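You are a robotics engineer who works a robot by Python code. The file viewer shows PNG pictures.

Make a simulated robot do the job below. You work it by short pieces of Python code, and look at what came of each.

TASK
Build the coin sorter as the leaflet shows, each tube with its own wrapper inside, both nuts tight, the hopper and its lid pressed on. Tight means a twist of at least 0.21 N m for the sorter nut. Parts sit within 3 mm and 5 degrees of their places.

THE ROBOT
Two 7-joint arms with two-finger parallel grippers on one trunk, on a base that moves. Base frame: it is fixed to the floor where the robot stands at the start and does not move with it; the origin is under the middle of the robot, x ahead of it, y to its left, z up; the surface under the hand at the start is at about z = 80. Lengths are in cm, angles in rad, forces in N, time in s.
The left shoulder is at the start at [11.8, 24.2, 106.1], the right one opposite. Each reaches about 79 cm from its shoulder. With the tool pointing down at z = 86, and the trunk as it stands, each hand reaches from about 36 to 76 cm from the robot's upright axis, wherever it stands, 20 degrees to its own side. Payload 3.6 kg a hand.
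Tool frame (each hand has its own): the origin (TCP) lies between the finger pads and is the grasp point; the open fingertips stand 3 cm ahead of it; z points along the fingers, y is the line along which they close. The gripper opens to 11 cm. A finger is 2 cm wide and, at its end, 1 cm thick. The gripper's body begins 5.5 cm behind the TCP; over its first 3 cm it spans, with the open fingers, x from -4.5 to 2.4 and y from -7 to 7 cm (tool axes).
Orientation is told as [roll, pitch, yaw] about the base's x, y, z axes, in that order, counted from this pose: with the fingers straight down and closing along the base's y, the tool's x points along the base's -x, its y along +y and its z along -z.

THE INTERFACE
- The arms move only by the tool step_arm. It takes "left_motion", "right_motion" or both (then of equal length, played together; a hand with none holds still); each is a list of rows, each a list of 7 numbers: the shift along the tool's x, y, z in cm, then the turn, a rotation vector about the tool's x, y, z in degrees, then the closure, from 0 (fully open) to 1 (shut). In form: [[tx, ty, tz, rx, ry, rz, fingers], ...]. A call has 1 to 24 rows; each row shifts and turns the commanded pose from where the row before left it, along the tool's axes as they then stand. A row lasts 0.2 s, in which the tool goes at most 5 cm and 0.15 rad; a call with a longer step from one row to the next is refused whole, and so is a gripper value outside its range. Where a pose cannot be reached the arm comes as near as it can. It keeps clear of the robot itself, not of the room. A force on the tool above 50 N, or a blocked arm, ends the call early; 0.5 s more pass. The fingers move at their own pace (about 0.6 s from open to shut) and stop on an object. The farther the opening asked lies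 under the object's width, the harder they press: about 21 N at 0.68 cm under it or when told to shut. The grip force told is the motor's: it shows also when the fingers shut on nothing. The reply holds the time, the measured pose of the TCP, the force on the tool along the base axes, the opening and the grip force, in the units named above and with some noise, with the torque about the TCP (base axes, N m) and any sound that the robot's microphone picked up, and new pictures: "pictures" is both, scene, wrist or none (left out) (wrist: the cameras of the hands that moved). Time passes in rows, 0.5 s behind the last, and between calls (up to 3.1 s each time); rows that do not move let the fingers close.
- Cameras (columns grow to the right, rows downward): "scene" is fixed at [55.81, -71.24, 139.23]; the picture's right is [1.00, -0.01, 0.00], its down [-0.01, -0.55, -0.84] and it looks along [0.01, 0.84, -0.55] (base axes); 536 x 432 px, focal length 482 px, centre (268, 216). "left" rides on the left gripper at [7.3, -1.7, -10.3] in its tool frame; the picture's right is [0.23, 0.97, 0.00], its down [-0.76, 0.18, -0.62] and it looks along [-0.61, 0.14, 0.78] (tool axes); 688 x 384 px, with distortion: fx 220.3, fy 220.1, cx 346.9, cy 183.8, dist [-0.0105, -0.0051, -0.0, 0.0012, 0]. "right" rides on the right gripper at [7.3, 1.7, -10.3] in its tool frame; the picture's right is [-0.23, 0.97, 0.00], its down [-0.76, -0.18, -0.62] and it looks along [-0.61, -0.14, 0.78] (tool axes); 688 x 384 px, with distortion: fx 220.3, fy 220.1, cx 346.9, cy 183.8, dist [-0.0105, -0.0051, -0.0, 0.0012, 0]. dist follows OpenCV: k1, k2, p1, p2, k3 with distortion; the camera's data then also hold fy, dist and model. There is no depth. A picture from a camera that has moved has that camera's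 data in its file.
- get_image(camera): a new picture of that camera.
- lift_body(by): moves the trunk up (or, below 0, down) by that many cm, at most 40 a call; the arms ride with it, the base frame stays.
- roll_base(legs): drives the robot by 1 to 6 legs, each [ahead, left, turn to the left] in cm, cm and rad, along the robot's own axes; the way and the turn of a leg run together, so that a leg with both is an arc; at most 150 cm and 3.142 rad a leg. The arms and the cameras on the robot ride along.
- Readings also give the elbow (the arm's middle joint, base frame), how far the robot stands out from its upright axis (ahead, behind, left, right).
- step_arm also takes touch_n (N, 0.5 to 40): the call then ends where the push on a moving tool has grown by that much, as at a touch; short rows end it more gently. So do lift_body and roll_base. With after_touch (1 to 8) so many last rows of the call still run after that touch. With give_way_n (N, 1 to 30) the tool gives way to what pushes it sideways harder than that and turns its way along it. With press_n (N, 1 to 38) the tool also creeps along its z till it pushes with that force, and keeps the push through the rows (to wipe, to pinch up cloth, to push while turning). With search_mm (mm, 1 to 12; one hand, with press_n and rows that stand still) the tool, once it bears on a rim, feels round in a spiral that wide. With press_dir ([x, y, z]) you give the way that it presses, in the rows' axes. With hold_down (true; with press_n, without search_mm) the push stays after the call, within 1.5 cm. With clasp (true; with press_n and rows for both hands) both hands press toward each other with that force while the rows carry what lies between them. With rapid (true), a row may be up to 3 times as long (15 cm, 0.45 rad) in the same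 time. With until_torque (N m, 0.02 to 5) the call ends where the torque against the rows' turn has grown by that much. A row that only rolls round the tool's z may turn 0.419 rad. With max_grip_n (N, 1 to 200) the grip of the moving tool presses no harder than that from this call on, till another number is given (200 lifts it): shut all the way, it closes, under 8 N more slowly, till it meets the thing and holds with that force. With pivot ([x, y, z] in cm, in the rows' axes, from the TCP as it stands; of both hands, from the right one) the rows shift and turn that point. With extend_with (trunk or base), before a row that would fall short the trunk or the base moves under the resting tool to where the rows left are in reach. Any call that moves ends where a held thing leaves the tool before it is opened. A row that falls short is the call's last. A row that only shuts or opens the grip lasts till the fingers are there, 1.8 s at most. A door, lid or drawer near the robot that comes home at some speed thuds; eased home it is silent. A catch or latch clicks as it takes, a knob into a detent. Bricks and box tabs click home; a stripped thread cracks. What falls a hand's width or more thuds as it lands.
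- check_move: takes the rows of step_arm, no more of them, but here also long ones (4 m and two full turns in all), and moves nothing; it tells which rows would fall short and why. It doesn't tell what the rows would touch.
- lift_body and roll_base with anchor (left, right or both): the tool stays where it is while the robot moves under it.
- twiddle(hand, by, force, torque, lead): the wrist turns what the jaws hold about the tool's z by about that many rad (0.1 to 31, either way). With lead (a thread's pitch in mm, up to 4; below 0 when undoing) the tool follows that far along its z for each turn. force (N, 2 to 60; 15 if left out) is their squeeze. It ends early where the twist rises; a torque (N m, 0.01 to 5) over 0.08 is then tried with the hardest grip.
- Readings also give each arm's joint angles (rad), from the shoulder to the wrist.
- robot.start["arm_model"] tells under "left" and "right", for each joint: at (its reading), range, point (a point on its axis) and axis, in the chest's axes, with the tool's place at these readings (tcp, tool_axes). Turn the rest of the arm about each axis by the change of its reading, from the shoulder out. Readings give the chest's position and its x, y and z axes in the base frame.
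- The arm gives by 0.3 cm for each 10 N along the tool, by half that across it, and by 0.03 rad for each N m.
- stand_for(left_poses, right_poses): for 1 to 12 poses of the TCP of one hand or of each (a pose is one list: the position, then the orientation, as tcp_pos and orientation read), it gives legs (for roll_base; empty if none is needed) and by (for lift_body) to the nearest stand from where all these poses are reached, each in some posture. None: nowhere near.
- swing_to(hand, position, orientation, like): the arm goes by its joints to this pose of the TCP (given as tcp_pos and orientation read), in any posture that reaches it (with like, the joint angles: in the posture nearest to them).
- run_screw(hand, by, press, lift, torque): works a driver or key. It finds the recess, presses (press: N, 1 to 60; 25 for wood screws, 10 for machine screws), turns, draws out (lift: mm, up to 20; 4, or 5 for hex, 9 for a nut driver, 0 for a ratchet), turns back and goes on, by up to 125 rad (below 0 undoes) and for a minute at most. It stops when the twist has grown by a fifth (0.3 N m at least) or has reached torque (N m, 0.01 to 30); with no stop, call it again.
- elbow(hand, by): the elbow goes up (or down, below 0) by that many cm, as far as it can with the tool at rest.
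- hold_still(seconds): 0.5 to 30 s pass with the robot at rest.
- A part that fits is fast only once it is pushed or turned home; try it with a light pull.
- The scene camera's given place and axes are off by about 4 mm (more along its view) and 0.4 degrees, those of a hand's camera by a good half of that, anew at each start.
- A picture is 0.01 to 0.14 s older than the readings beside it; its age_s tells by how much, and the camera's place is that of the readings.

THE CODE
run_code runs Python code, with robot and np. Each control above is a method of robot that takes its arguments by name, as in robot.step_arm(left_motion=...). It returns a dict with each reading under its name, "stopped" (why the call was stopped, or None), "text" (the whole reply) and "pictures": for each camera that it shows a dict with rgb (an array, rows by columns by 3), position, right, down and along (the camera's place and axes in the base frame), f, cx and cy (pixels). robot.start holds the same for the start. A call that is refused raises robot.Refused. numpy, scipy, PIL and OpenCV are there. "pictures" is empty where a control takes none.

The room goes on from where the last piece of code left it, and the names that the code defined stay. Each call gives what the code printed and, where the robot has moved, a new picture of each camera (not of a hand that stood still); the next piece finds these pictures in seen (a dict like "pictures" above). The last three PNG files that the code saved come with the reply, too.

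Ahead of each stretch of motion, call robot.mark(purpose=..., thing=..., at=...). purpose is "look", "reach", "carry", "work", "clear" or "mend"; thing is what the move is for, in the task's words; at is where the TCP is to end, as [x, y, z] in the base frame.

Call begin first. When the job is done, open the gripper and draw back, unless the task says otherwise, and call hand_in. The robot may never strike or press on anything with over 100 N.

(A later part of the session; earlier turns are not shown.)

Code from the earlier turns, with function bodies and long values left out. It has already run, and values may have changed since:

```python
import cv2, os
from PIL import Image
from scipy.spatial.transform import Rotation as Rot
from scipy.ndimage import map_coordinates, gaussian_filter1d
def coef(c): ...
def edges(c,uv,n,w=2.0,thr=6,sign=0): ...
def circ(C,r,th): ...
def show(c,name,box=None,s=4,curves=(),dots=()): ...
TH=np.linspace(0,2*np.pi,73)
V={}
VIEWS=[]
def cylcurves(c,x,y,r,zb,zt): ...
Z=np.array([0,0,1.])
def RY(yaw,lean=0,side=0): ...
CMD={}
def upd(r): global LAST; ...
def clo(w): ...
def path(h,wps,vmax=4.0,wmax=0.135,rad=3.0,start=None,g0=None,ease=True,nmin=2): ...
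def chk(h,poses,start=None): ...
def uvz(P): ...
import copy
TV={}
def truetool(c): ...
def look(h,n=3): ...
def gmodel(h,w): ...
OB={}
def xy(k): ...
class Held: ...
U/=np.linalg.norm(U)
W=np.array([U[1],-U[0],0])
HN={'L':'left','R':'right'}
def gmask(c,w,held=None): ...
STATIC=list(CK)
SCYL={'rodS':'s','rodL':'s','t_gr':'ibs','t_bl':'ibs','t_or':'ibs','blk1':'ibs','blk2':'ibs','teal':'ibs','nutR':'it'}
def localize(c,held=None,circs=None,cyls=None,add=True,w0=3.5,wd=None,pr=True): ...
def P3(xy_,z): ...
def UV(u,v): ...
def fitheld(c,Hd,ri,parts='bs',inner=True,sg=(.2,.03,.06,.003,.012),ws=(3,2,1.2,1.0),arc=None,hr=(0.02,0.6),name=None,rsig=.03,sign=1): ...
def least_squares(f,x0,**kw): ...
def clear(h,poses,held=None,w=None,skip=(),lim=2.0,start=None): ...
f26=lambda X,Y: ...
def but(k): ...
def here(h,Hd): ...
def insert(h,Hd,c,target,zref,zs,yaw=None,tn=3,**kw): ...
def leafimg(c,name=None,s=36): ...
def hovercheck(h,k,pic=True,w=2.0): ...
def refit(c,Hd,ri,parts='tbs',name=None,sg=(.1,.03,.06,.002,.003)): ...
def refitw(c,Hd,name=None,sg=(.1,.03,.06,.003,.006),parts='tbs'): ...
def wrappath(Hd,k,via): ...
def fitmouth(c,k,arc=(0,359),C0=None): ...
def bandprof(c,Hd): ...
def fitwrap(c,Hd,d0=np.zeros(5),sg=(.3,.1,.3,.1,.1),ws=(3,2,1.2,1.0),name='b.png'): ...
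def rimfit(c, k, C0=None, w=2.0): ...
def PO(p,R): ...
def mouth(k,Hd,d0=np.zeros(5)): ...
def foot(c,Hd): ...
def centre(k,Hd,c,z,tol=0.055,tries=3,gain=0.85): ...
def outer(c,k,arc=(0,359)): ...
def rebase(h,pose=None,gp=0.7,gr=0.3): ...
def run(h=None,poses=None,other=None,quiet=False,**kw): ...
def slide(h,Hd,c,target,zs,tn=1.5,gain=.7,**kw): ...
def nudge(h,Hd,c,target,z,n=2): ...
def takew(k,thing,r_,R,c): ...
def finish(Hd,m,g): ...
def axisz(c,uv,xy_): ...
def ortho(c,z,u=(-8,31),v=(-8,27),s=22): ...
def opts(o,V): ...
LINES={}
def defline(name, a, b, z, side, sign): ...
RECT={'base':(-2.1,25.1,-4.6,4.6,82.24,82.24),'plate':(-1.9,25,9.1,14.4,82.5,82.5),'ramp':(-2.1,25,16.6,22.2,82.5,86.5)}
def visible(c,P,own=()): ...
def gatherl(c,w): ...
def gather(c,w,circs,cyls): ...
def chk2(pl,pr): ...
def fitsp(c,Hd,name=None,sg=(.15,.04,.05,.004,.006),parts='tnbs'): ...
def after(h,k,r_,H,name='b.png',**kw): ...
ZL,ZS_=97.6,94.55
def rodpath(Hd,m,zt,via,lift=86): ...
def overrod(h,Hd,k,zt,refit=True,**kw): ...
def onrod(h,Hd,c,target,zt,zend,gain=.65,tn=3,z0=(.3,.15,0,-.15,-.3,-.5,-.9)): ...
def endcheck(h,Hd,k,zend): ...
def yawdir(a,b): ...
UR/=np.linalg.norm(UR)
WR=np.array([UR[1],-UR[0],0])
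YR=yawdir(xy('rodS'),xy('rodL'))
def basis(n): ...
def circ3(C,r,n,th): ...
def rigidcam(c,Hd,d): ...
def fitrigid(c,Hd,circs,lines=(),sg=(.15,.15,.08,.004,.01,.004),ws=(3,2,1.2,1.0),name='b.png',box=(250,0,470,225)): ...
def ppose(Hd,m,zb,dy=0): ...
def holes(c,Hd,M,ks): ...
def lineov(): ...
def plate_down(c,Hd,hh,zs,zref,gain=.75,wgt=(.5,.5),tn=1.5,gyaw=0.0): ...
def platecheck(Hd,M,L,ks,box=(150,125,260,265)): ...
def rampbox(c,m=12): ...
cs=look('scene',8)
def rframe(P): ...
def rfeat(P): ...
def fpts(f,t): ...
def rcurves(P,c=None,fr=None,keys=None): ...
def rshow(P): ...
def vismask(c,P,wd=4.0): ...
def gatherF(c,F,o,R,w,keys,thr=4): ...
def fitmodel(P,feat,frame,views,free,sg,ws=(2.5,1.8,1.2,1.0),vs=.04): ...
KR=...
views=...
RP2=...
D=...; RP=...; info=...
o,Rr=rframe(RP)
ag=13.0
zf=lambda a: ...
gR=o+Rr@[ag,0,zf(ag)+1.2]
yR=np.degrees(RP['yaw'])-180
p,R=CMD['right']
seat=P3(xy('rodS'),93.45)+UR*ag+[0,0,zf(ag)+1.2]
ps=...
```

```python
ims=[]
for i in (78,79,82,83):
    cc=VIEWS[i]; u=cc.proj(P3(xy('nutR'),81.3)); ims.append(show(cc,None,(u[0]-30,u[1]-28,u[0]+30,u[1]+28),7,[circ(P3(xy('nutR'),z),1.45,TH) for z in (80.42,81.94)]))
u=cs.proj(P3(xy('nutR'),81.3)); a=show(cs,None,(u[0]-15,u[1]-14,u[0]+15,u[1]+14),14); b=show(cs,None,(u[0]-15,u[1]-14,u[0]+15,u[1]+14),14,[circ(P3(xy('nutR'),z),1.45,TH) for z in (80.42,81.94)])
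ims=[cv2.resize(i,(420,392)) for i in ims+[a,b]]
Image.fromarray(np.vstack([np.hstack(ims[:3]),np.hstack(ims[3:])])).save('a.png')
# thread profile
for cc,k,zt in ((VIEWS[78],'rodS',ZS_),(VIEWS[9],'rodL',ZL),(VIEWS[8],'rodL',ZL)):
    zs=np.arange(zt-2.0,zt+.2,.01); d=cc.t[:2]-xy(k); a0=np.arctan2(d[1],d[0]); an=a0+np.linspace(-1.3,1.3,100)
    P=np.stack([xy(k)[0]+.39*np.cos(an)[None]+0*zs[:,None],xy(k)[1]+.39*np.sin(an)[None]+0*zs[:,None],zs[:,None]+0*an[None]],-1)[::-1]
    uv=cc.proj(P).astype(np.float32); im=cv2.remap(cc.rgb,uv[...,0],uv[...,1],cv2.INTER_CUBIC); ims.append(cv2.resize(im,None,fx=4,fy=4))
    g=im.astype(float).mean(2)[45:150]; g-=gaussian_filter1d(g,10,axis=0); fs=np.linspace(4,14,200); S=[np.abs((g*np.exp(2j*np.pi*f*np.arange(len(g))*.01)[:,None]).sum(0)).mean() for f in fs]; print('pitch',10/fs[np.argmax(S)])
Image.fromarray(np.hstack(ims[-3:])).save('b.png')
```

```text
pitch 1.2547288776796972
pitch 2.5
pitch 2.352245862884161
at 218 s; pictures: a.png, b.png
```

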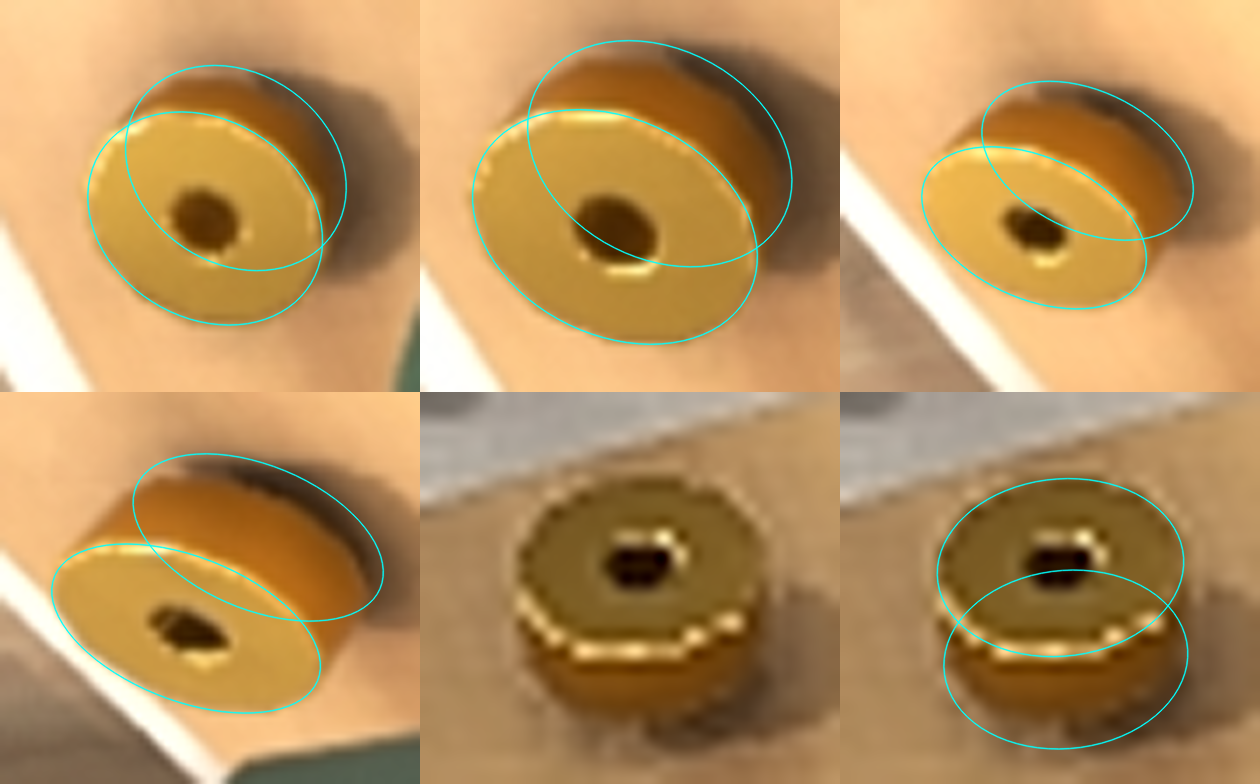

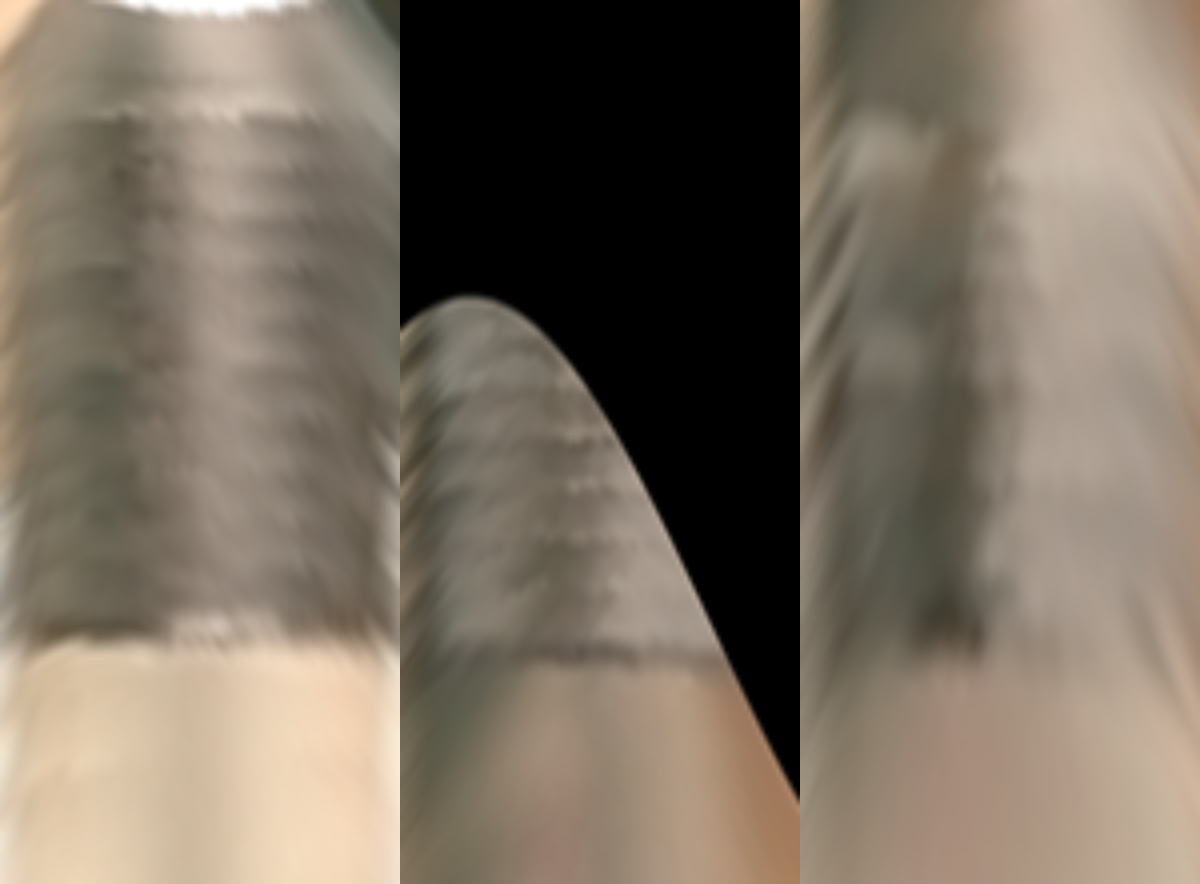

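```python
OB['yelS']=(*xy('rodS'),.98,92.7)
for i,a in enumerate(np.linspace(.4,22.6,12)): OB['rp%d'%i]=(*(o+Rr@[a,0,0])[:2],2.15,o[2]+np.clip(zf(a+2),0,3)+.75)
p,R=CMD['right']; g=clo(4.6); YN=-105; Rn=RY(YN)
hovR=P3(xy('nutR'),87.8)
ps0=[(p,R,clo(3.8))]+[(p+[0,0,z]-U*du,R,clo(3.8)) for z,du in ((.6,.1),(1.6,1.0))]
psr=path('right',[(P3(UV(-6,-1),96.6),RY(-80),g),(P3(xy('nutR'),93),Rn,g),(hovR,Rn,g)],rad=3.0,start=ps0[-1][:2],g0=clo(3.8))
clear('right',ps0[1:]+psr+[(P3(xy('nutR'),83.75),Rn,g)],skip=['nutR'])
Rg=RY(yR); hovL=gR+[0,0,4.3]
psl=path('left',[(P3(UV(24,17.5),95),Rg,clo(6.2)),(gR+[0,0,7.5],Rg,clo(6.2)),(hovL,Rg,clo(6.2))],rad=4)
clear('left',psl); print(len(psl),len(ps0),len(psr))
chk2(psl,ps0+psr)
```

```text
clearance {'rodS/fing': 0.06, 'kS/fing': 1.32, 'pl0/fing': 0.52, 'pl1/fing': 0.53, 'pl2/fing': 1.21, 'yelS/fing': -0.52, 'zmin/fing': 80.75}
clearance {'zmin/fing': 87.18, 'rp7/fing': 1.45, 'rp6/fing': 1.74}
11 3 8
every row is in reach
at 218 s; pictures: scene
```

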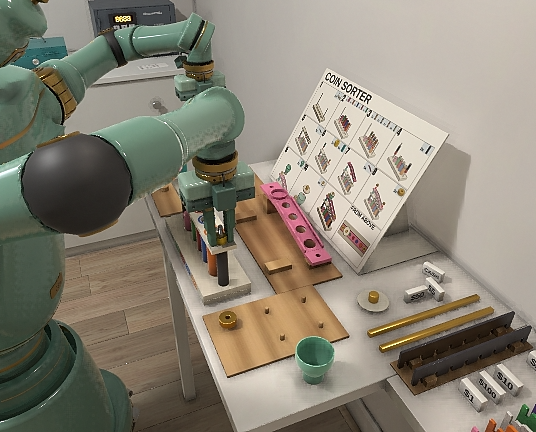

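```python
clear('right',ps0[1:]+psr+[(P3(xy('nutR'),83.75),Rn,g)],skip=['nutR'],w=3.8)
robot.mark(purpose='clear',thing='yellow spacer',at=ps0[-1][0].tolist())
run('right',ps0,quiet=True)
robot.mark(purpose='reach',thing='pink ramp',at=hovL.tolist())
r=run('left',psl,other=('right',psr))
cR=hovercheck('right','nutR')
cl=look('left',4); tt=localize(cl); print(tt[0]-CMD['left'][0],np.degrees(Rot.from_matrix(tt[1]@CMD['left'][1].T).as_rotvec()))
show(cl,'b.png',(230,0,470,230),5,rcurves(RP,cl));
```

```text
clearance {'rodS/fing': 1.48, 'kS/fing': 1.62, 'pl0/fing': 0.52, 'pl1/fing': 0.53, 'pl2/fing': 1.63, 'yelS/fing': 0.9, 'zmin/fing': 80.75}
left t 221.5 pos [62.37 13.74 90.31] err [0.17 0.   0.13] rot err [-0.02 -0.24  0.32] F [-0.3, 1.1, 0.6] M [0.04, 0.0, 0.0] w 6.25 g 0.0  
right t 221.5 pos [ 50.55 -14.19  87.71] err [ 0.01 -0.08 -0.09] rot err [0.04 0.02 0.17] F [0.6, -0.3, -0.6] M [0.0, -0.02, 0.04] w 4.59 g 0.1  
loc R 87 d [-0.07 -0.06  0.01] sd [0.024 0.022 0.018] {'rm_near': (30, 0.1), 'rm_far': (5, 0.09), 'rm_left': (37, 0.06), 'rm_end': (28, 0.12)}
nutR seen-model (array([-0.01, -0.01]), np.float64(0.43), np.float64(1.0))
no features
[0.172 0.002 0.126] [-0.023 -0.242  0.325]
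at 221 s; pictures: scene, right, left, a.png, b.png
```

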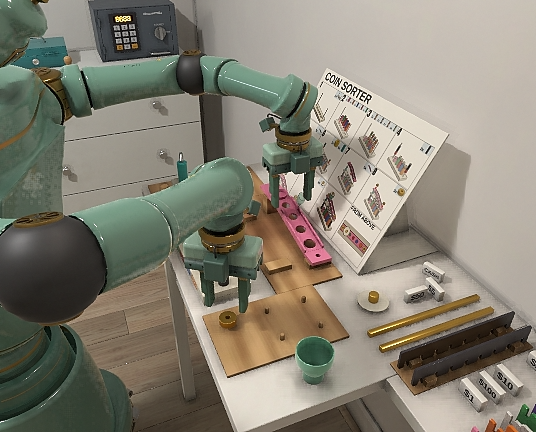

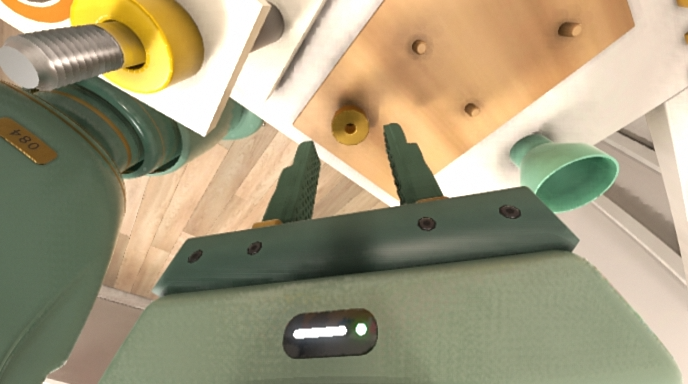

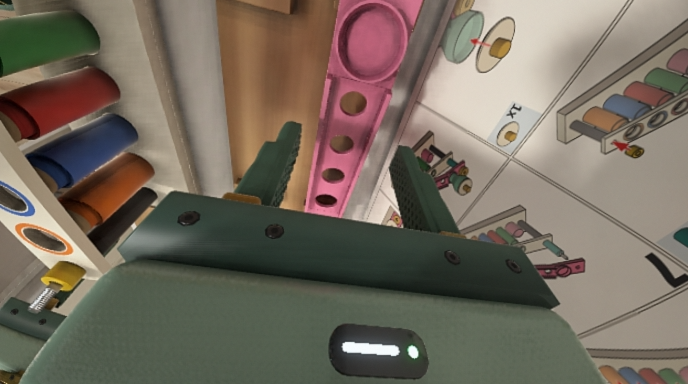

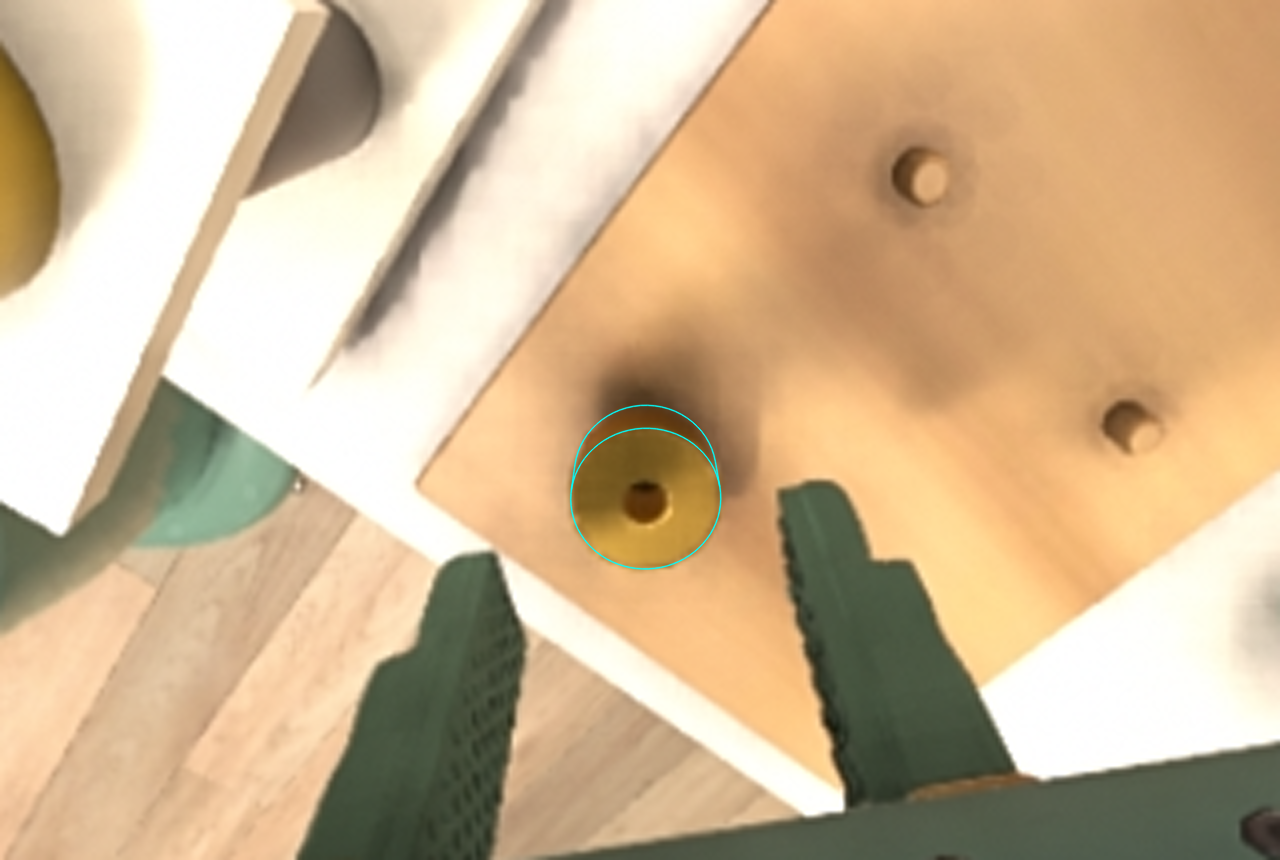

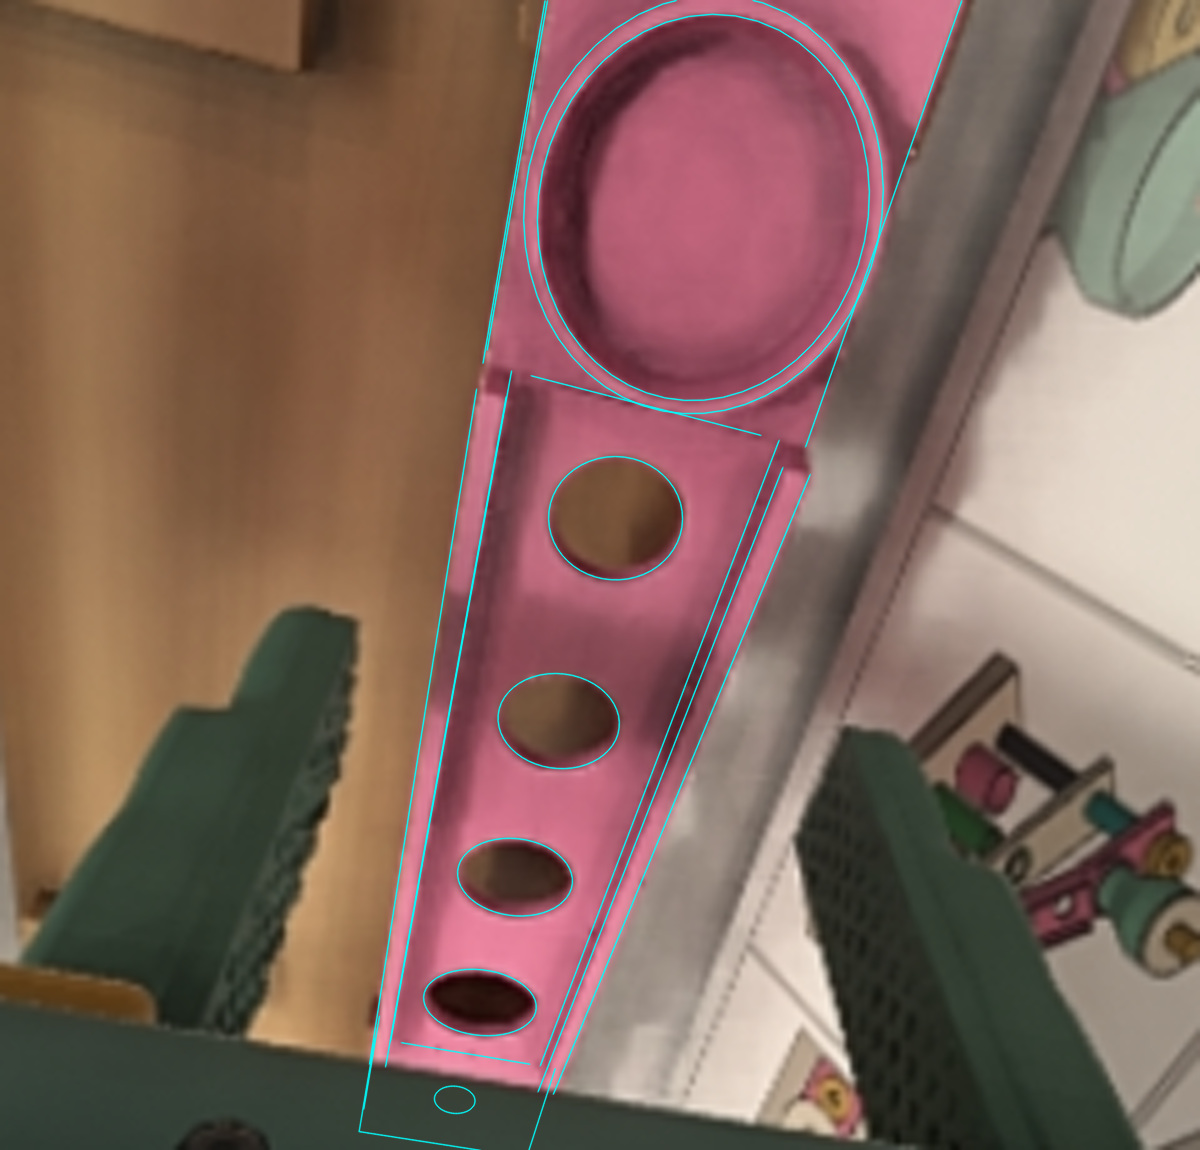

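```python
cl.mask=gmask(cl,LAST['left_gripper_width'])
KH=['h0','h1','h2','h3','ri','ro','hi_n','hi_f','rail_on','rail_of','rail_if','rail_in']
views.append((cl,KH))
RP,D,info=fitmodel(RP,rfeat,rframe,views,[k for k in RP if k not in('L','rol','pit','dz')],dict(yaw=.01,x=.1,y=.1,z=.1),ws=(1.5,1.0),vs=.05)
print(D[-1],[i for i in info if i[0]==cl.id])
o,Rr=rframe(RP); gR=o+Rr@[ag,0,zf(ag)+1.2]
tl=truetool(cl); rebase('left',(tl[0]-D[-1],tl[1]),.7,.5); rebase('right',truetool(cR),.7,.3)
tN=P3(xy('nutR')-[.005,.005],83.8)
def gp(h,t,R): 
    return path(h,[(t+[0,0,3.0],R),(t,R)],vmax=1.8,rad=1.0)
a=gp('left',gR,Rg); b=gp('right',tN,Rn); n=max(len(a),len(b)); a+=[a[-1]]*(n-len(a)+1); b+=[b[-1]]*(n-len(b)+1)
robot.mark(purpose='reach',thing='pink ramp',at=gR.tolist())
r=run('left',a+[(gR,Rg,1.0)],other=('right',b+[(tN,Rn,1.0)]),max_grip_n=200)
```

```text
{'x': (67.052, 0.014), 'y': (1.68, 0.013), 'z': (82.425, 0.015), 'yaw': (1.953, 0.0), 'a0': (1.631, 0.024), 'a1': (16.715, 0.023), 'hw': (2.103, 0.002), 'rw': (0.354, 0.003), 'rh': (0.703, 0.003), 'ra': (18.813, 0.006), 'ri': (1.803, 0.003), 'ro': (1.949, 0.003), 'rz': (0.728, 0.004), 'e0': (-1.697, 0.006), 'e1': (24.683, 0.007), 'th': (0.726, 0.004), 'rp': (0.484, 0.002), 'h0': (3.623, 0.008), 'h1': (7.719, 0.008), 'h2': (11.522, 0.008), 'h3': (15.118, 0.007), 'r0': (1.22, 0.005), 'r1': (1.08, 0.004), 'r2': (0.981, 0.004), 'r3': (0.917, 0.003)}
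[0.019 0.01  0.06 ] [(88, 'h0', 38, -0.14, 0.18), (88, 'h1', 40, -0.03, 0.07), (88, 'h2', 40, 0.02, 0.22), (88, 'h3', 39, 0.17, 0.19), (88, 'ri', 36, 0.12, 0.15), (88, 'ro', 33, -0.03, 0.18), (88, 'hi_n', 12, 0.04, 0.17), (88, 'hi_f', 17, -0.17, 0.33), (88, 'rail_on', 28, 0.13, 0.17), (88, 'rail_of', 28, -0.29, 0.29), (88, 'rail_if', 28, 0.21, 0.21), (88, 'rail_in', 28, -0.18, 0.2)]
left t 223.7 pos [62.11 13.68 85.9 ] err [-0.09 -0.06  0.01] rot err [-0.1   0.08  0.19] F [-0.5, -0.1, 1.6] M [-0.01, 0.04, 0.01] w 4.18 g 21.0  
right t 223.7 pos [ 50.62 -14.11  83.83] err [ 0.08 -0.    0.03] rot err [ 0.05 -0.11  0.26] F [0.1, 0.3, -0.8] M [-0.02, -0.01, 0.02] w 2.89 g 21.1
at 224 s; pictures: scene, right, left
```

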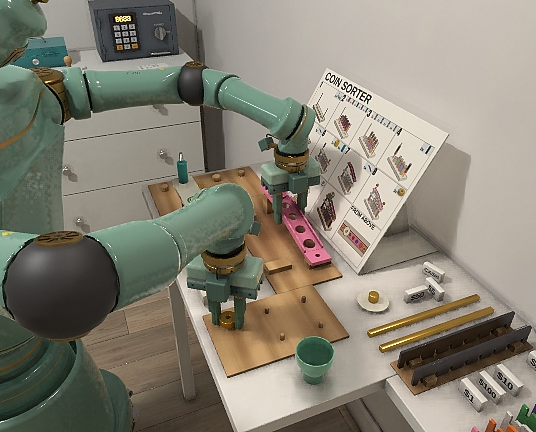

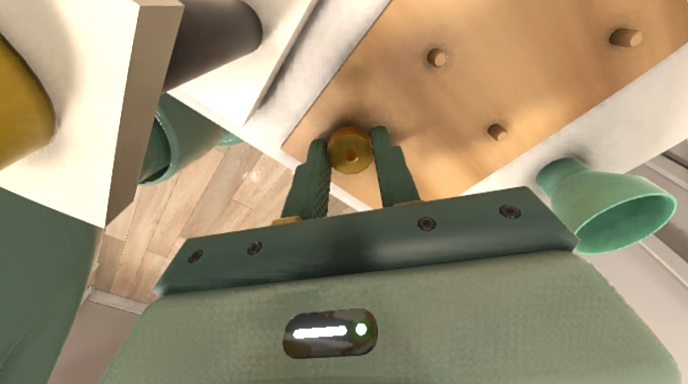

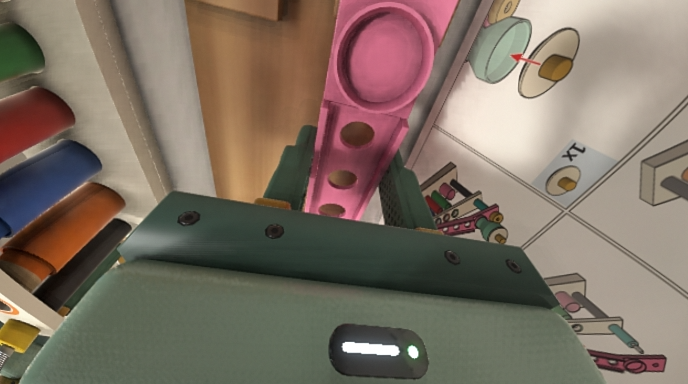

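```python
def toolcam(c):
    coef(c); t=TV[c.nm]; q=copy.copy(c); q.R=t.R; q.t=t.t; q.mask=gmask(c,LAST[HN[c.nm]+'_gripper_width']); return q
def posefit(cams,F,o,R,sg,piv,ws=(2.5,1.5,1.0,1.0),pr=True):
    """cams: [(cam,keys)]; fit rigid pose (o,R) turning about object point piv; sg in object axes"""
    sg=np.array(sg,float); d=np.zeros(6); piv=np.array(piv,float)
    def po(d):
        Q=R@Rot.from_rotvec(d[3:]).as_matrix(); return o+R@(piv+d[:3])-Q@piv,Q
    for w in ws:
        a,A=po(d); EE=[gatherF(c,F,a,A,w,keys) for c,keys in cams]
        def f(d,det=False):
            a,A=po(d); res=[];info=[]
            for (c,_),E in zip(cams,EE):
                for k,t,m,n in E:
                    e=((c.proj(a+fpts(F[k],t)@A.T)-m)*n).sum(1); res.append(np.sign(e)*.35*np.sqrt(np.log1p((e/.35)**2))/(.25*np.sqrt(max(len(e)/6,1)))); info.append((k,len(e),round(float(np.median(np.abs(e))),2)))
            return info if det else np.r_[np.concatenate(res),d/sg]
        s=least_squares(f,d,x_scale=sg); d=s.x
    sd=np.sqrt(np.diag(np.linalg.inv(s.jac.T@s.jac)))
    if pr: print('d',d[:3].round(3),np.degrees(d[3:]).round(2),'sd',sd[:3].round(3),np.degrees(sd[3:]).round(2),f(d,True))
    return po(d)
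RF=rfeat(RP); KS=['p0','p1','h0','h1','h2','h3','lo_f','lo_n','hi_n','end1','end0','rail_of']
cl=look('left',6); pl,Rl=truetool(cl); print('reading-cmd',pl-CMD['left'][0])
ot,Rt=Rl.T@(o-pl),Rl.T@Rr; piv=[ag,0,zf(ag)]
tc=toolcam(cl)
ot,Rt=posefit([(tc,KH)],RF,ot,Rt,(.15,.15,.1,.006,.004,.006),piv)
print('in hand',(ot+Rt@piv).round(3),np.degrees(Rot.from_matrix(Rt@np.diag([1,-1,-1.])).as_rotvec()).round(2))
show(tc,'b.png',(240,0,470,225),5,rcurves(RP,tc,(ot,Rt)))
cs2=look('scene',8)
oa,Ra=posefit([(cs,['p0','h0','h1','lo_f','lo_n','end0'])],RF,o,Rr,(.1,.1,.01,.001,.001,.006),piv)
ob,Rb=posefit([(cs2,['p0','h0','h1','lo_f','lo_n','end0'])],RF,o,Rr,(.1,.1,.01,.001,.001,.006),piv)
print('p0 by hand',(pl+Rl@ot-o).round(3),'p0 scene moved',(ob-oa).round(3))
def fitnut(c,Hn,name='a.png',sg=(.15,.04,.05,.004,.006)):
    return fitheld(c,Hn,.42,parts='tnbs',name=name,sg=sg,rsig=.01,hr=(.02,.7),ws=(2.5,1.5,1.0))
cr=look('right',4); Hn=Held(CMD['right'],[*xy('nutR'),81.94],1.45,1.2); tt=localize(cr,held=Hn.pts,cyls=but('nutR')); print('seen-cmd',tt[0]-CMD['right'][0])
Hn=Held(tt,[*xy('nutR'),81.94],1.45,1.2); print(Hn.top); Hn.top[1]=0; Hn=fitnut(cr,Hn); rebase('right',tt,.5,.3)
```

```text
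reading-cmd [-0.093 -0.06   0.014]
d [-0.106  0.093  0.047] [ 0.29  0.06 -0.1 ] sd [0.005 0.004 0.009] [0.23 0.08 0.05] [('h1', 16, 0.11), ('h2', 37, 0.22), ('h3', 32, 0.17), ('ri', 40, 0.22), ('ro', 36, 0.15), ('hi_n', 13, 0.23), ('hi_f', 15, 0.35), ('rail_of', 7, 0.36), ('rail_if', 7, 0.11), ('rail_in', 15, 0.23)]
in hand [-0.083  0.017  1.167] [ 0.18 -0.    0.29]
d [ 0.068 -0.001  0.001] [-0.    0.01  0.05] sd [0.025 0.044 0.01 ] [0.06 0.06 0.21] [('p0', 40, 0.1), ('h0', 40, 0.15), ('h1', 39, 0.1), ('lo_f', 26, 0.29), ('lo_n', 30, 0.07), ('end0', 30, 0.1)]
d [0.084 0.083 0.   ] [-0.    0.01  0.08] sd [0.025 0.043 0.01 ] [0.06 0.06 0.2 ] [('p0', 40, 0.09), ('h0', 40, 0.14), ('h1', 40, 0.1), ('lo_f', 30, 0.09), ('lo_n', 30, 0.05), ('end0', 30, 0.1)]
p0 by hand [-0.078 -0.148  0.061] p0 scene moved [-0.078 -0.014  0.   ]
loc R 91 d [-0.03 -0.03  0.05] sd [0.022 0.019 0.027] {'rm_near': (30, 0.07), 'rm_left': (14, 0.05), 'rm_end': (27, 0.07)}
seen-cmd [ 0.045  0.003 -0.026]
[-0.011 -0.042  1.834]
held top [ 0.002 -0.023  1.782] bottom [-0.001 -0.026  2.982] tilt [ 0.06 -0.09] r 1.467 0.426 [24, 15, 11, 12, 14, 16]
at 224 s; pictures: b.png, a.png
```

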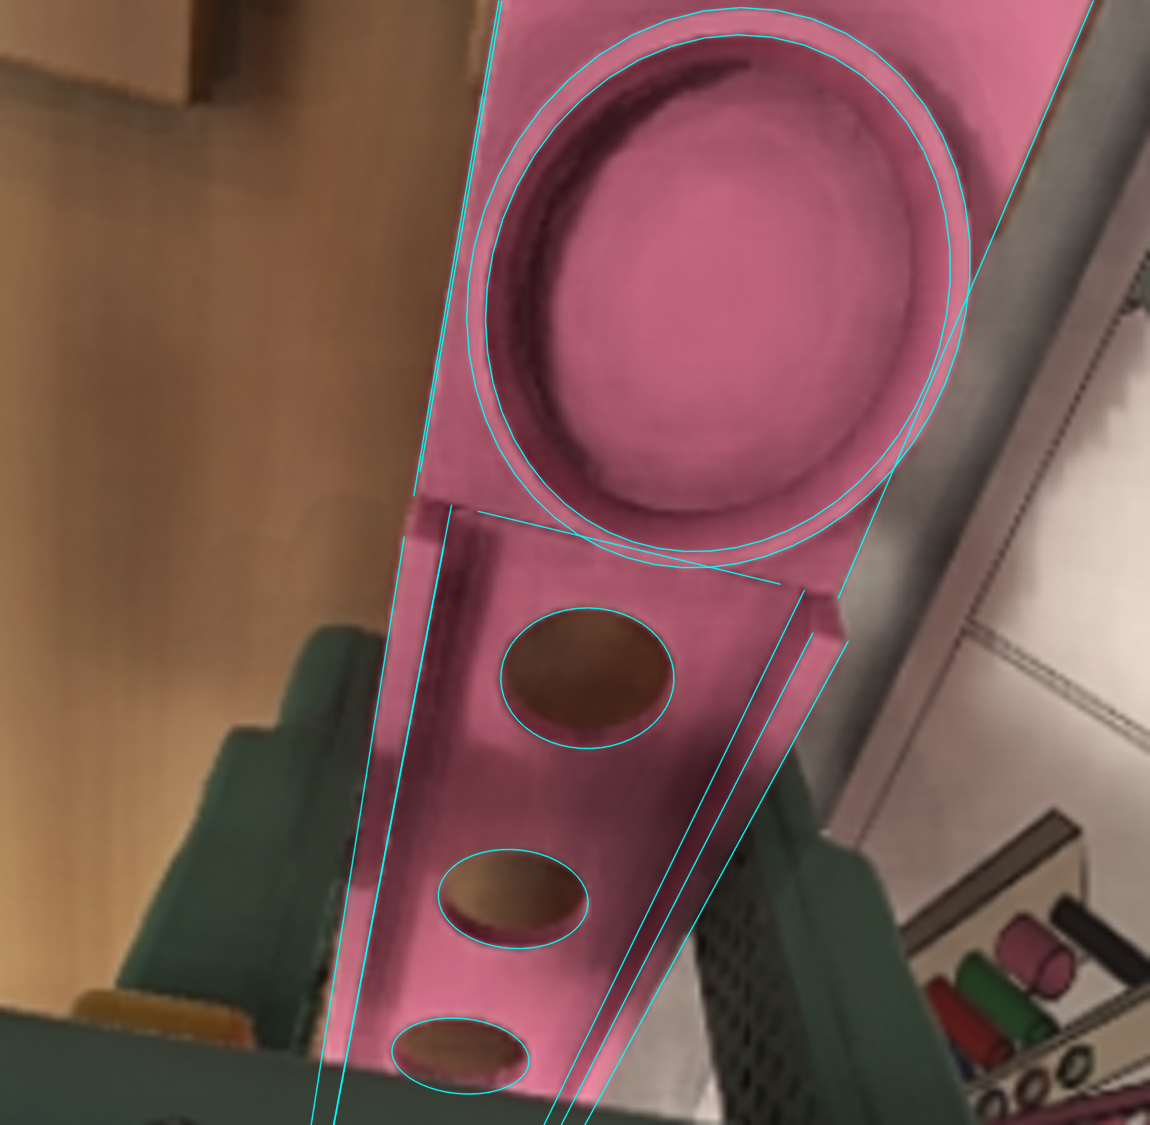

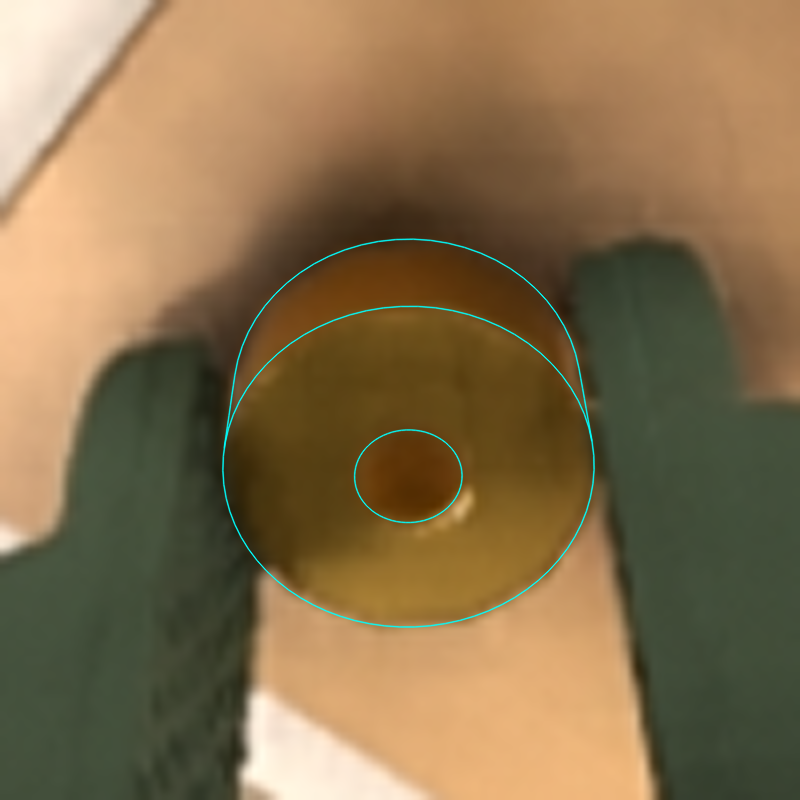

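```python
Image.fromarray(np.hstack([ortho(VIEWS[i],81.6,(-4,28),(4,24),24) for i in (80,81,84,82)])).save('a.png')
```

```text
at 224 s; pictures: a.png
```

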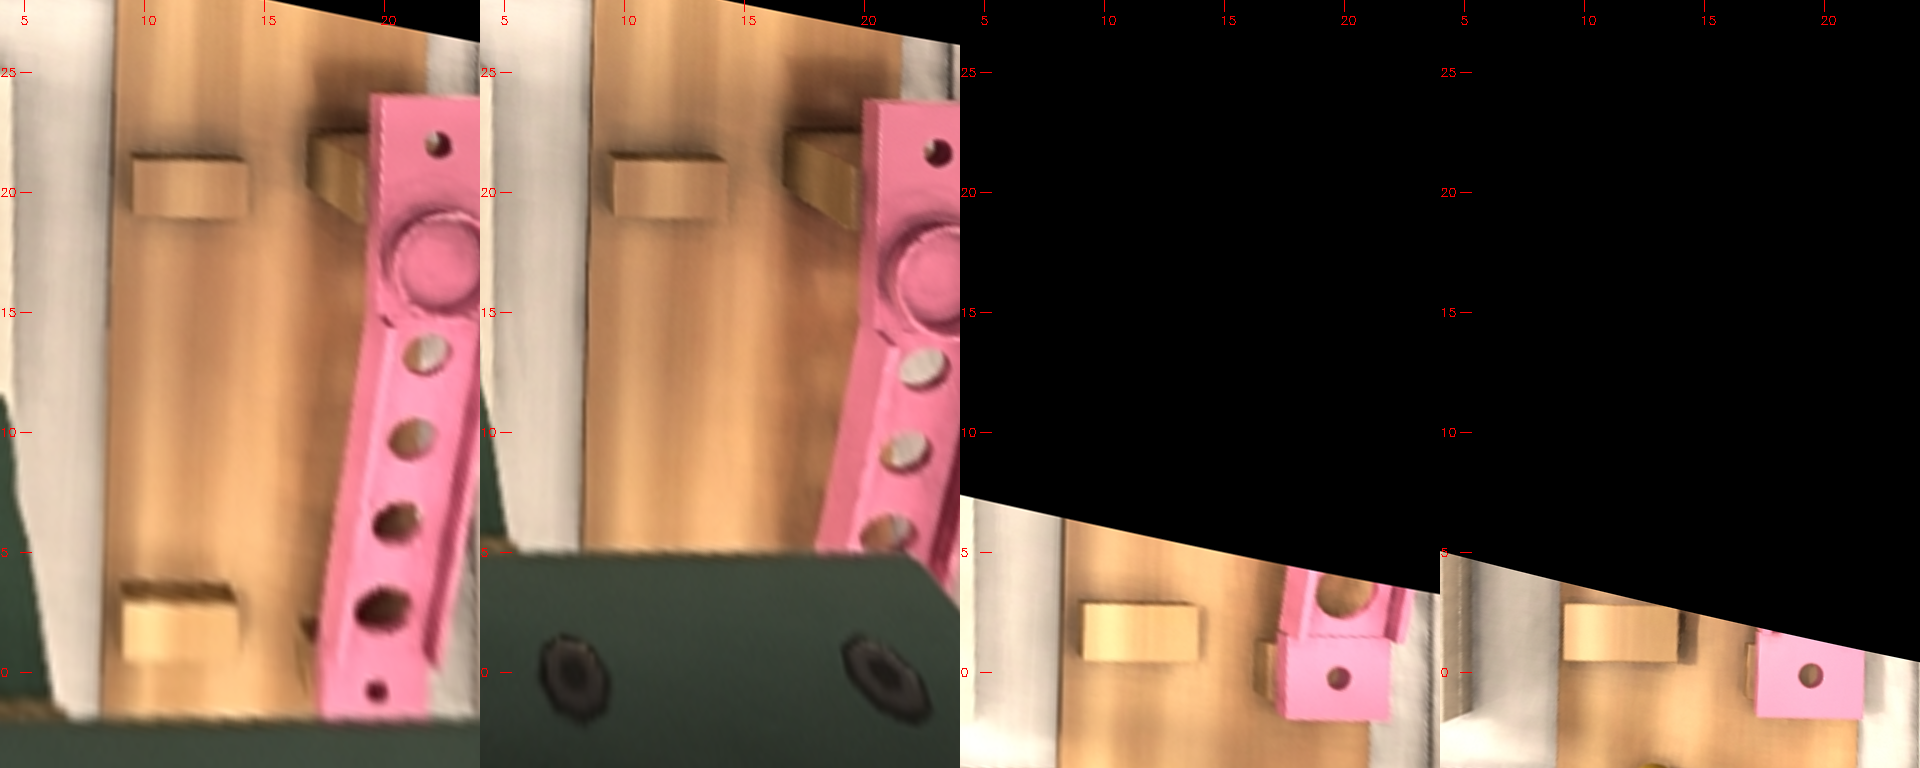

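```python
b0=UV(1.67,11.48)
BP=dict(x=b0[0],y=b0[1],z=81.68,yaw=RP['yaw'],pit=0,rol=0,a=18.5,b=0.,hl=1.2,hw=2.38)
def bfeat(P):
    F={}
    for i,(a,b) in enumerate(((0,0),(P['a'],P['b']))):
        C=[np.array([a+s*P['hl'],b+t*P['hw'],0]) for s,t in ((-1,1),(1,1),(1,-1),(-1,-1))]
        for j in range(4): F['b%d%d'%(i,j)]=('l',C[j],C[(j+1)%4])
    return F
KB=list(bfeat(BP))
bv=[(VIEWS[i],KB) for i in (80,81,82,83,84,85)]+[(cs,KB[:4])]
BP,D,info=fitmodel(BP,bfeat,rframe,bv,['x','y','z','yaw','a','b','hl','hw'],dict(yaw=.01),ws=(2,1.5,1.0),vs=.025)
print(D.round(2).tolist(),[i for i in info if i[4]>.3])
ob_,Rb_=rframe(BP); BF=bfeat(BP)
ims=[]
for i,kk in ((80,1),(81,1),(80,0),(84,0),(82,0),(89,1)):
    cc=VIEWS[i]; u=cc.proj(ob_+Rb_@[BP['a']*kk,0,0]); u=np.maximum(u,[50,35]); ims.append(cv2.resize(show(cc,None,(u[0]-50,u[1]-35,u[0]+50,u[1]+35),5,[ob_+fpts(f,np.linspace(0,1,9))@Rb_.T for k,f in BF.items() if k[1]==str(kk)]),(500,350)))
Image.fromarray(np.vstack([np.hstack(ims[:3]),np.hstack(ims[3:])])).save('a.png')
```

```text
{'x': (59.324, 0.012), 'y': (0.215, 0.012), 'z': (81.598, 0.021), 'yaw': (1.958, 0.002), 'a': (18.476, 0.018), 'b': (-0.094, 0.039), 'hl': (1.171, 0.003), 'hw': (2.372, 0.004)}
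[[-0.01, 0.02, -0.02], [0.0, 0.0, -0.0], [-0.01, -0.01, -0.0], [0.01, -0.01, -0.0], [0.0, -0.01, 0.01], [0.0, -0.0, -0.0], [-0.0, 0.01, 0.01]] [(82, 'b01', 17, 0.29, 0.37), (86, 'b02', 29, 0.32, 0.35)]
at 224 s; pictures: a.png
```

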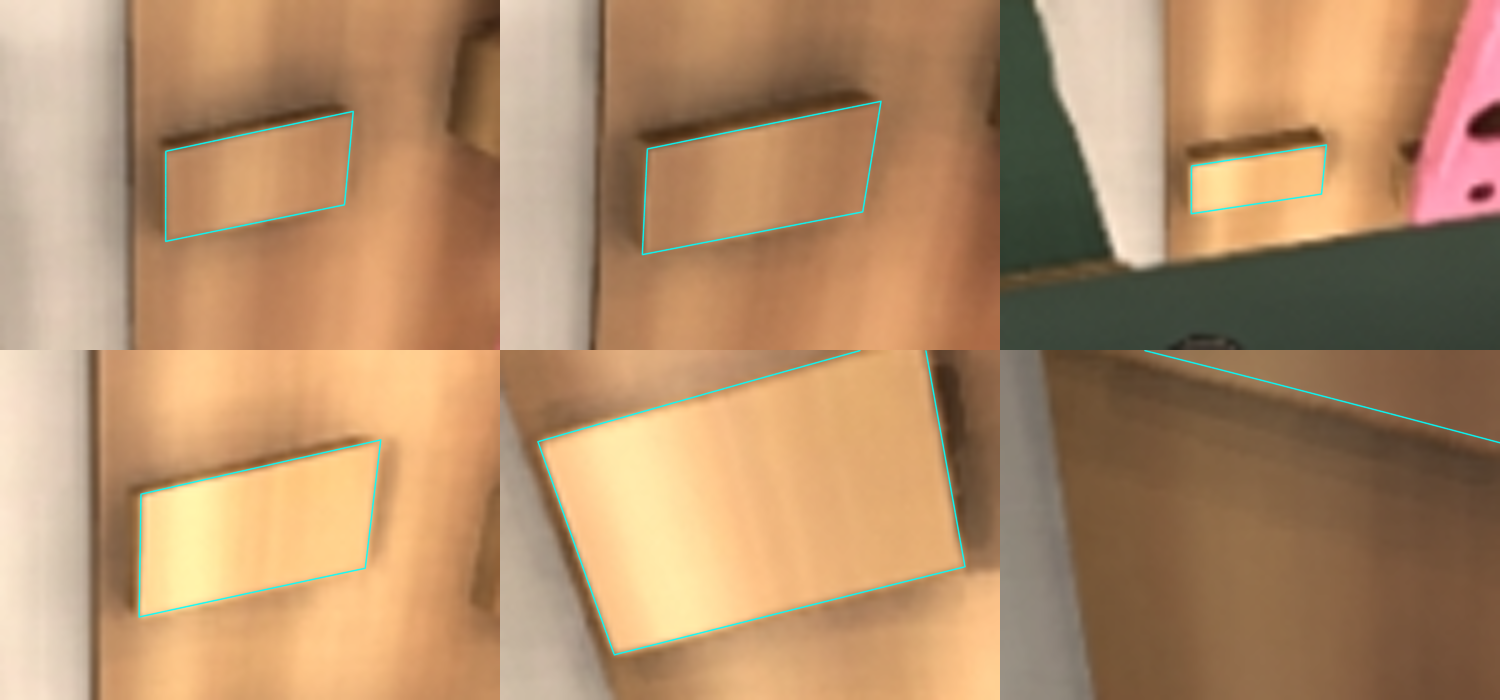

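```python
V['zblk']=BP['z']
for k,f in BF.items():
    A=ob_+Rb_@(f[1]+.08*(f[2]-f[1])); B=ob_+Rb_@(f[2]-.08*(f[2]-f[1]))
    V.update({k+'.ax':A[0],k+'.ay':A[1],k+'.bx':B[0],k+'.by':B[1]}); LINES[k]=((k+'.ax',k+'.ay',k+'.bx',k+'.by','zblk',None),np.array([0,0,1.]),0)
STATIC.clear(); RECT.pop('ramp'); SCYL.pop('nutR',None); OB.pop('nutR',None)
for k in [k for k in OB if k.startswith('rp')]: OB.pop(k)
OB['stH']=(*UV(21.5,19.6),2.6,84.8); OB['stL']=(*UV(0,19.1),2.6,81.7)
robj=np.array([[a,b,np.clip(zf(a),0,3)+z] for a in np.linspace(-1.7,24.7,45) for b in np.linspace(-2.1,2.1,7) for z in (-.75,.75 if 1.5<a<21 else 0)])
Rw=np.stack([UR,np.cross(Z,UR),Z],1)
def rpose(m,z,Rw_=Rw):
    Q=Rw_@Rt.T; return P3(m,z)-Q@ot,Q
pl,Rl=CMD['left']; TH_=RP['th']; zh=ZS_+TH_
psl=path('left',[(pl+[0,0,8.5],Rl),rpose(xy('rodS')+8*W[:2],zh+2.2),rpose(xy('rodS'),zh+2.6),rpose(xy('rodS'),zh+1.4)],rad=3.5,vmax=3.5)+[(*rpose(xy('rodS'),zh+z),1.0) for z in (1.0,.75,.6)]
pr_,Rr_=CMD['right']; wait=np.array([42.,-15.5,98.5])
psr=path('right',[(pr_+[0,0,7],Rr_),(np.array([47.5,-16.5,96.]),RY(-75)),(wait,RY(0))],rad=3)
clear('left',psl,ot+robj@Rt.T,w=4.2); clear('right',psr,Hn.pts,w=2.9); print(len(psl),len(psr))
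from scipy.spatial import cKDTree
def between(a,b,wl,wr,hl=None,hr=None):
    n=max(len(a),len(b)); a=a+[a[-1]]*(n-len(a)); b=b+[b[-1]]*(n-len(b)); out=[]
    A=np.vstack(list(gmodel('left',wl).values())+([hl] if hl is not None else [])); B=np.vstack(list(gmodel('right',wr).values())+([hr] if hr is not None else []))
    for x,y in zip(a,b): out.append(round(float(cKDTree(x[0]+A@x[1].T).query(y[0]+B@y[1].T)[0].min()),1))
    print('between hands',out)
between(psl,psr,4.2,2.9,ot+robj@Rt.T,Hn.pts); chk2(psl,psr)
```

```text
clearance {'zmin/fing': 83.22, 'stH/held': 0.23, 'stL/held': 0.33, 'rodS/held': 0.58, 'rodL/held': 0.53}
clearance {'zmin/fing': 81.18}
14 17
between hands [13.7, 13.6, 13.9, 13.4, 12.4, 10.7, 8.4, 6.3, 5.0, 4.9, 5.1, 5.4, 5.6, 5.7, 6.1, 6.5, 6.8]
every row is in reach
at 224 s; pictures: scene
```

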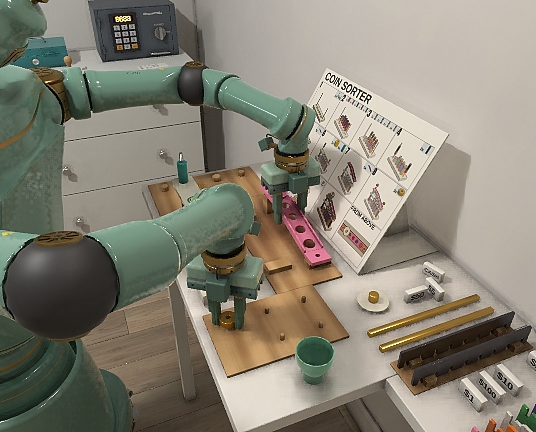

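```python
robot.mark(purpose='carry',thing='pink ramp',at=rpose(xy('rodS'),93.43)[0].tolist())
r=run('left',psl,other=('right',psr))
def rampcheck(box=(160,140,260,255),refit=True):
    global ot,Rt
    c=look('left',6); tc=toolcam(c)
    if refit: ot,Rt=posefit([(tc,KH)],RF,ot,Rt,(.05,.05,.05,.004,.02,.005),piv,ws=(2,1.2,1.0))
    tt=localize(c,ot+robj@Rt.T); print('seen-cmd',(tt[0]-CMD['left'][0]).round(3),np.degrees(Rot.from_matrix(tt[1]@CMD['left'][1].T).as_rotvec()).round(2))
    ow,Rw2=tt[0]+tt[1]@ot,tt[1]@Rt
    def rep(tag,ow,Rw2):
        out=[]
        for k,rod in (('p0','rodS'),('p1','rodL')):
            q=ow+Rw2@(RF[k][1]-[0,0,TH_]); d=q[:2]-xy(rod); out.append(np.r_[d,q[2]]); print(tag,rod,'u,v',round(d@UR[:2],3),round(d@WR[:2],3),'underside',round(q[2],2))
        return np.array(out)
    hh=rep('hand',ow,Rw2); s=look('scene',8)
    cur=rcurves(RP,s,(ow,Rw2),keys=KS)+[(a,(255,255,0)) for a in cylcurves(s,*xy('rodS'),.4,92.7,ZS_)+cylcurves(s,*xy('rodL'),.4,95.7,ZL)]
    Image.fromarray(np.hstack([show(s,None,box,8,cur),show(s,None,box,8)])).save('b.png')
    return c,s,hh,(ow,Rw2),rep
cl,s,hh,wp,rep=rampcheck()
```

```text
left t 227.6 pos [44.17  6.14 99.31] err [-0.   -0.02  0.01] rot err [-0.01 -0.2   0.06] F [0.4, -0.6, -1.0] M [0.0, -0.01, -0.01] w 4.18 g 21.1  
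right t 227.6 pos [ 41.97 -15.39  98.45] err [-0.03  0.11 -0.05] rot err [ 0.02 -0.08  0.08] F [-0.8, -0.1, -0.6] M [0.01, -0.01, 0.02] w 2.89 g 21.6  
d [-0.009 -0.01  -0.017] [ 0.08  0.11 -0.02] sd [0.005 0.004 0.009] [0.19 0.1  0.05] [('h1', 16, 0.12), ('h2', 36, 0.11), ('h3', 34, 0.23), ('ri', 39, 0.42), ('ro', 37, 0.22), ('hi_n', 13, 0.26), ('hi_f', 15, 0.54), ('rail_of', 7, 0.27), ('rail_if', 7, 0.06), ('rail_in', 15, 0.19)]
loc L 92 d [-0.02 -0.05 -0.02] sd [0.031 0.033 0.03 ] {'b_near': (19, 0.12), 'mm_far': (22, 0.09), 'b11': (40, 0.11), 'b12': (35, 0.15), 'b13': (40, 0.19)}
seen-cmd [-0.045  0.007 -0.011] [-0.   -0.19  0.06]
hand rodS u,v 0.004 -0.011 underside 95.16
hand rodL u,v 0.008 -0.032 underside 98.09
at 228 s; pictures: scene, right, left, b.png
```

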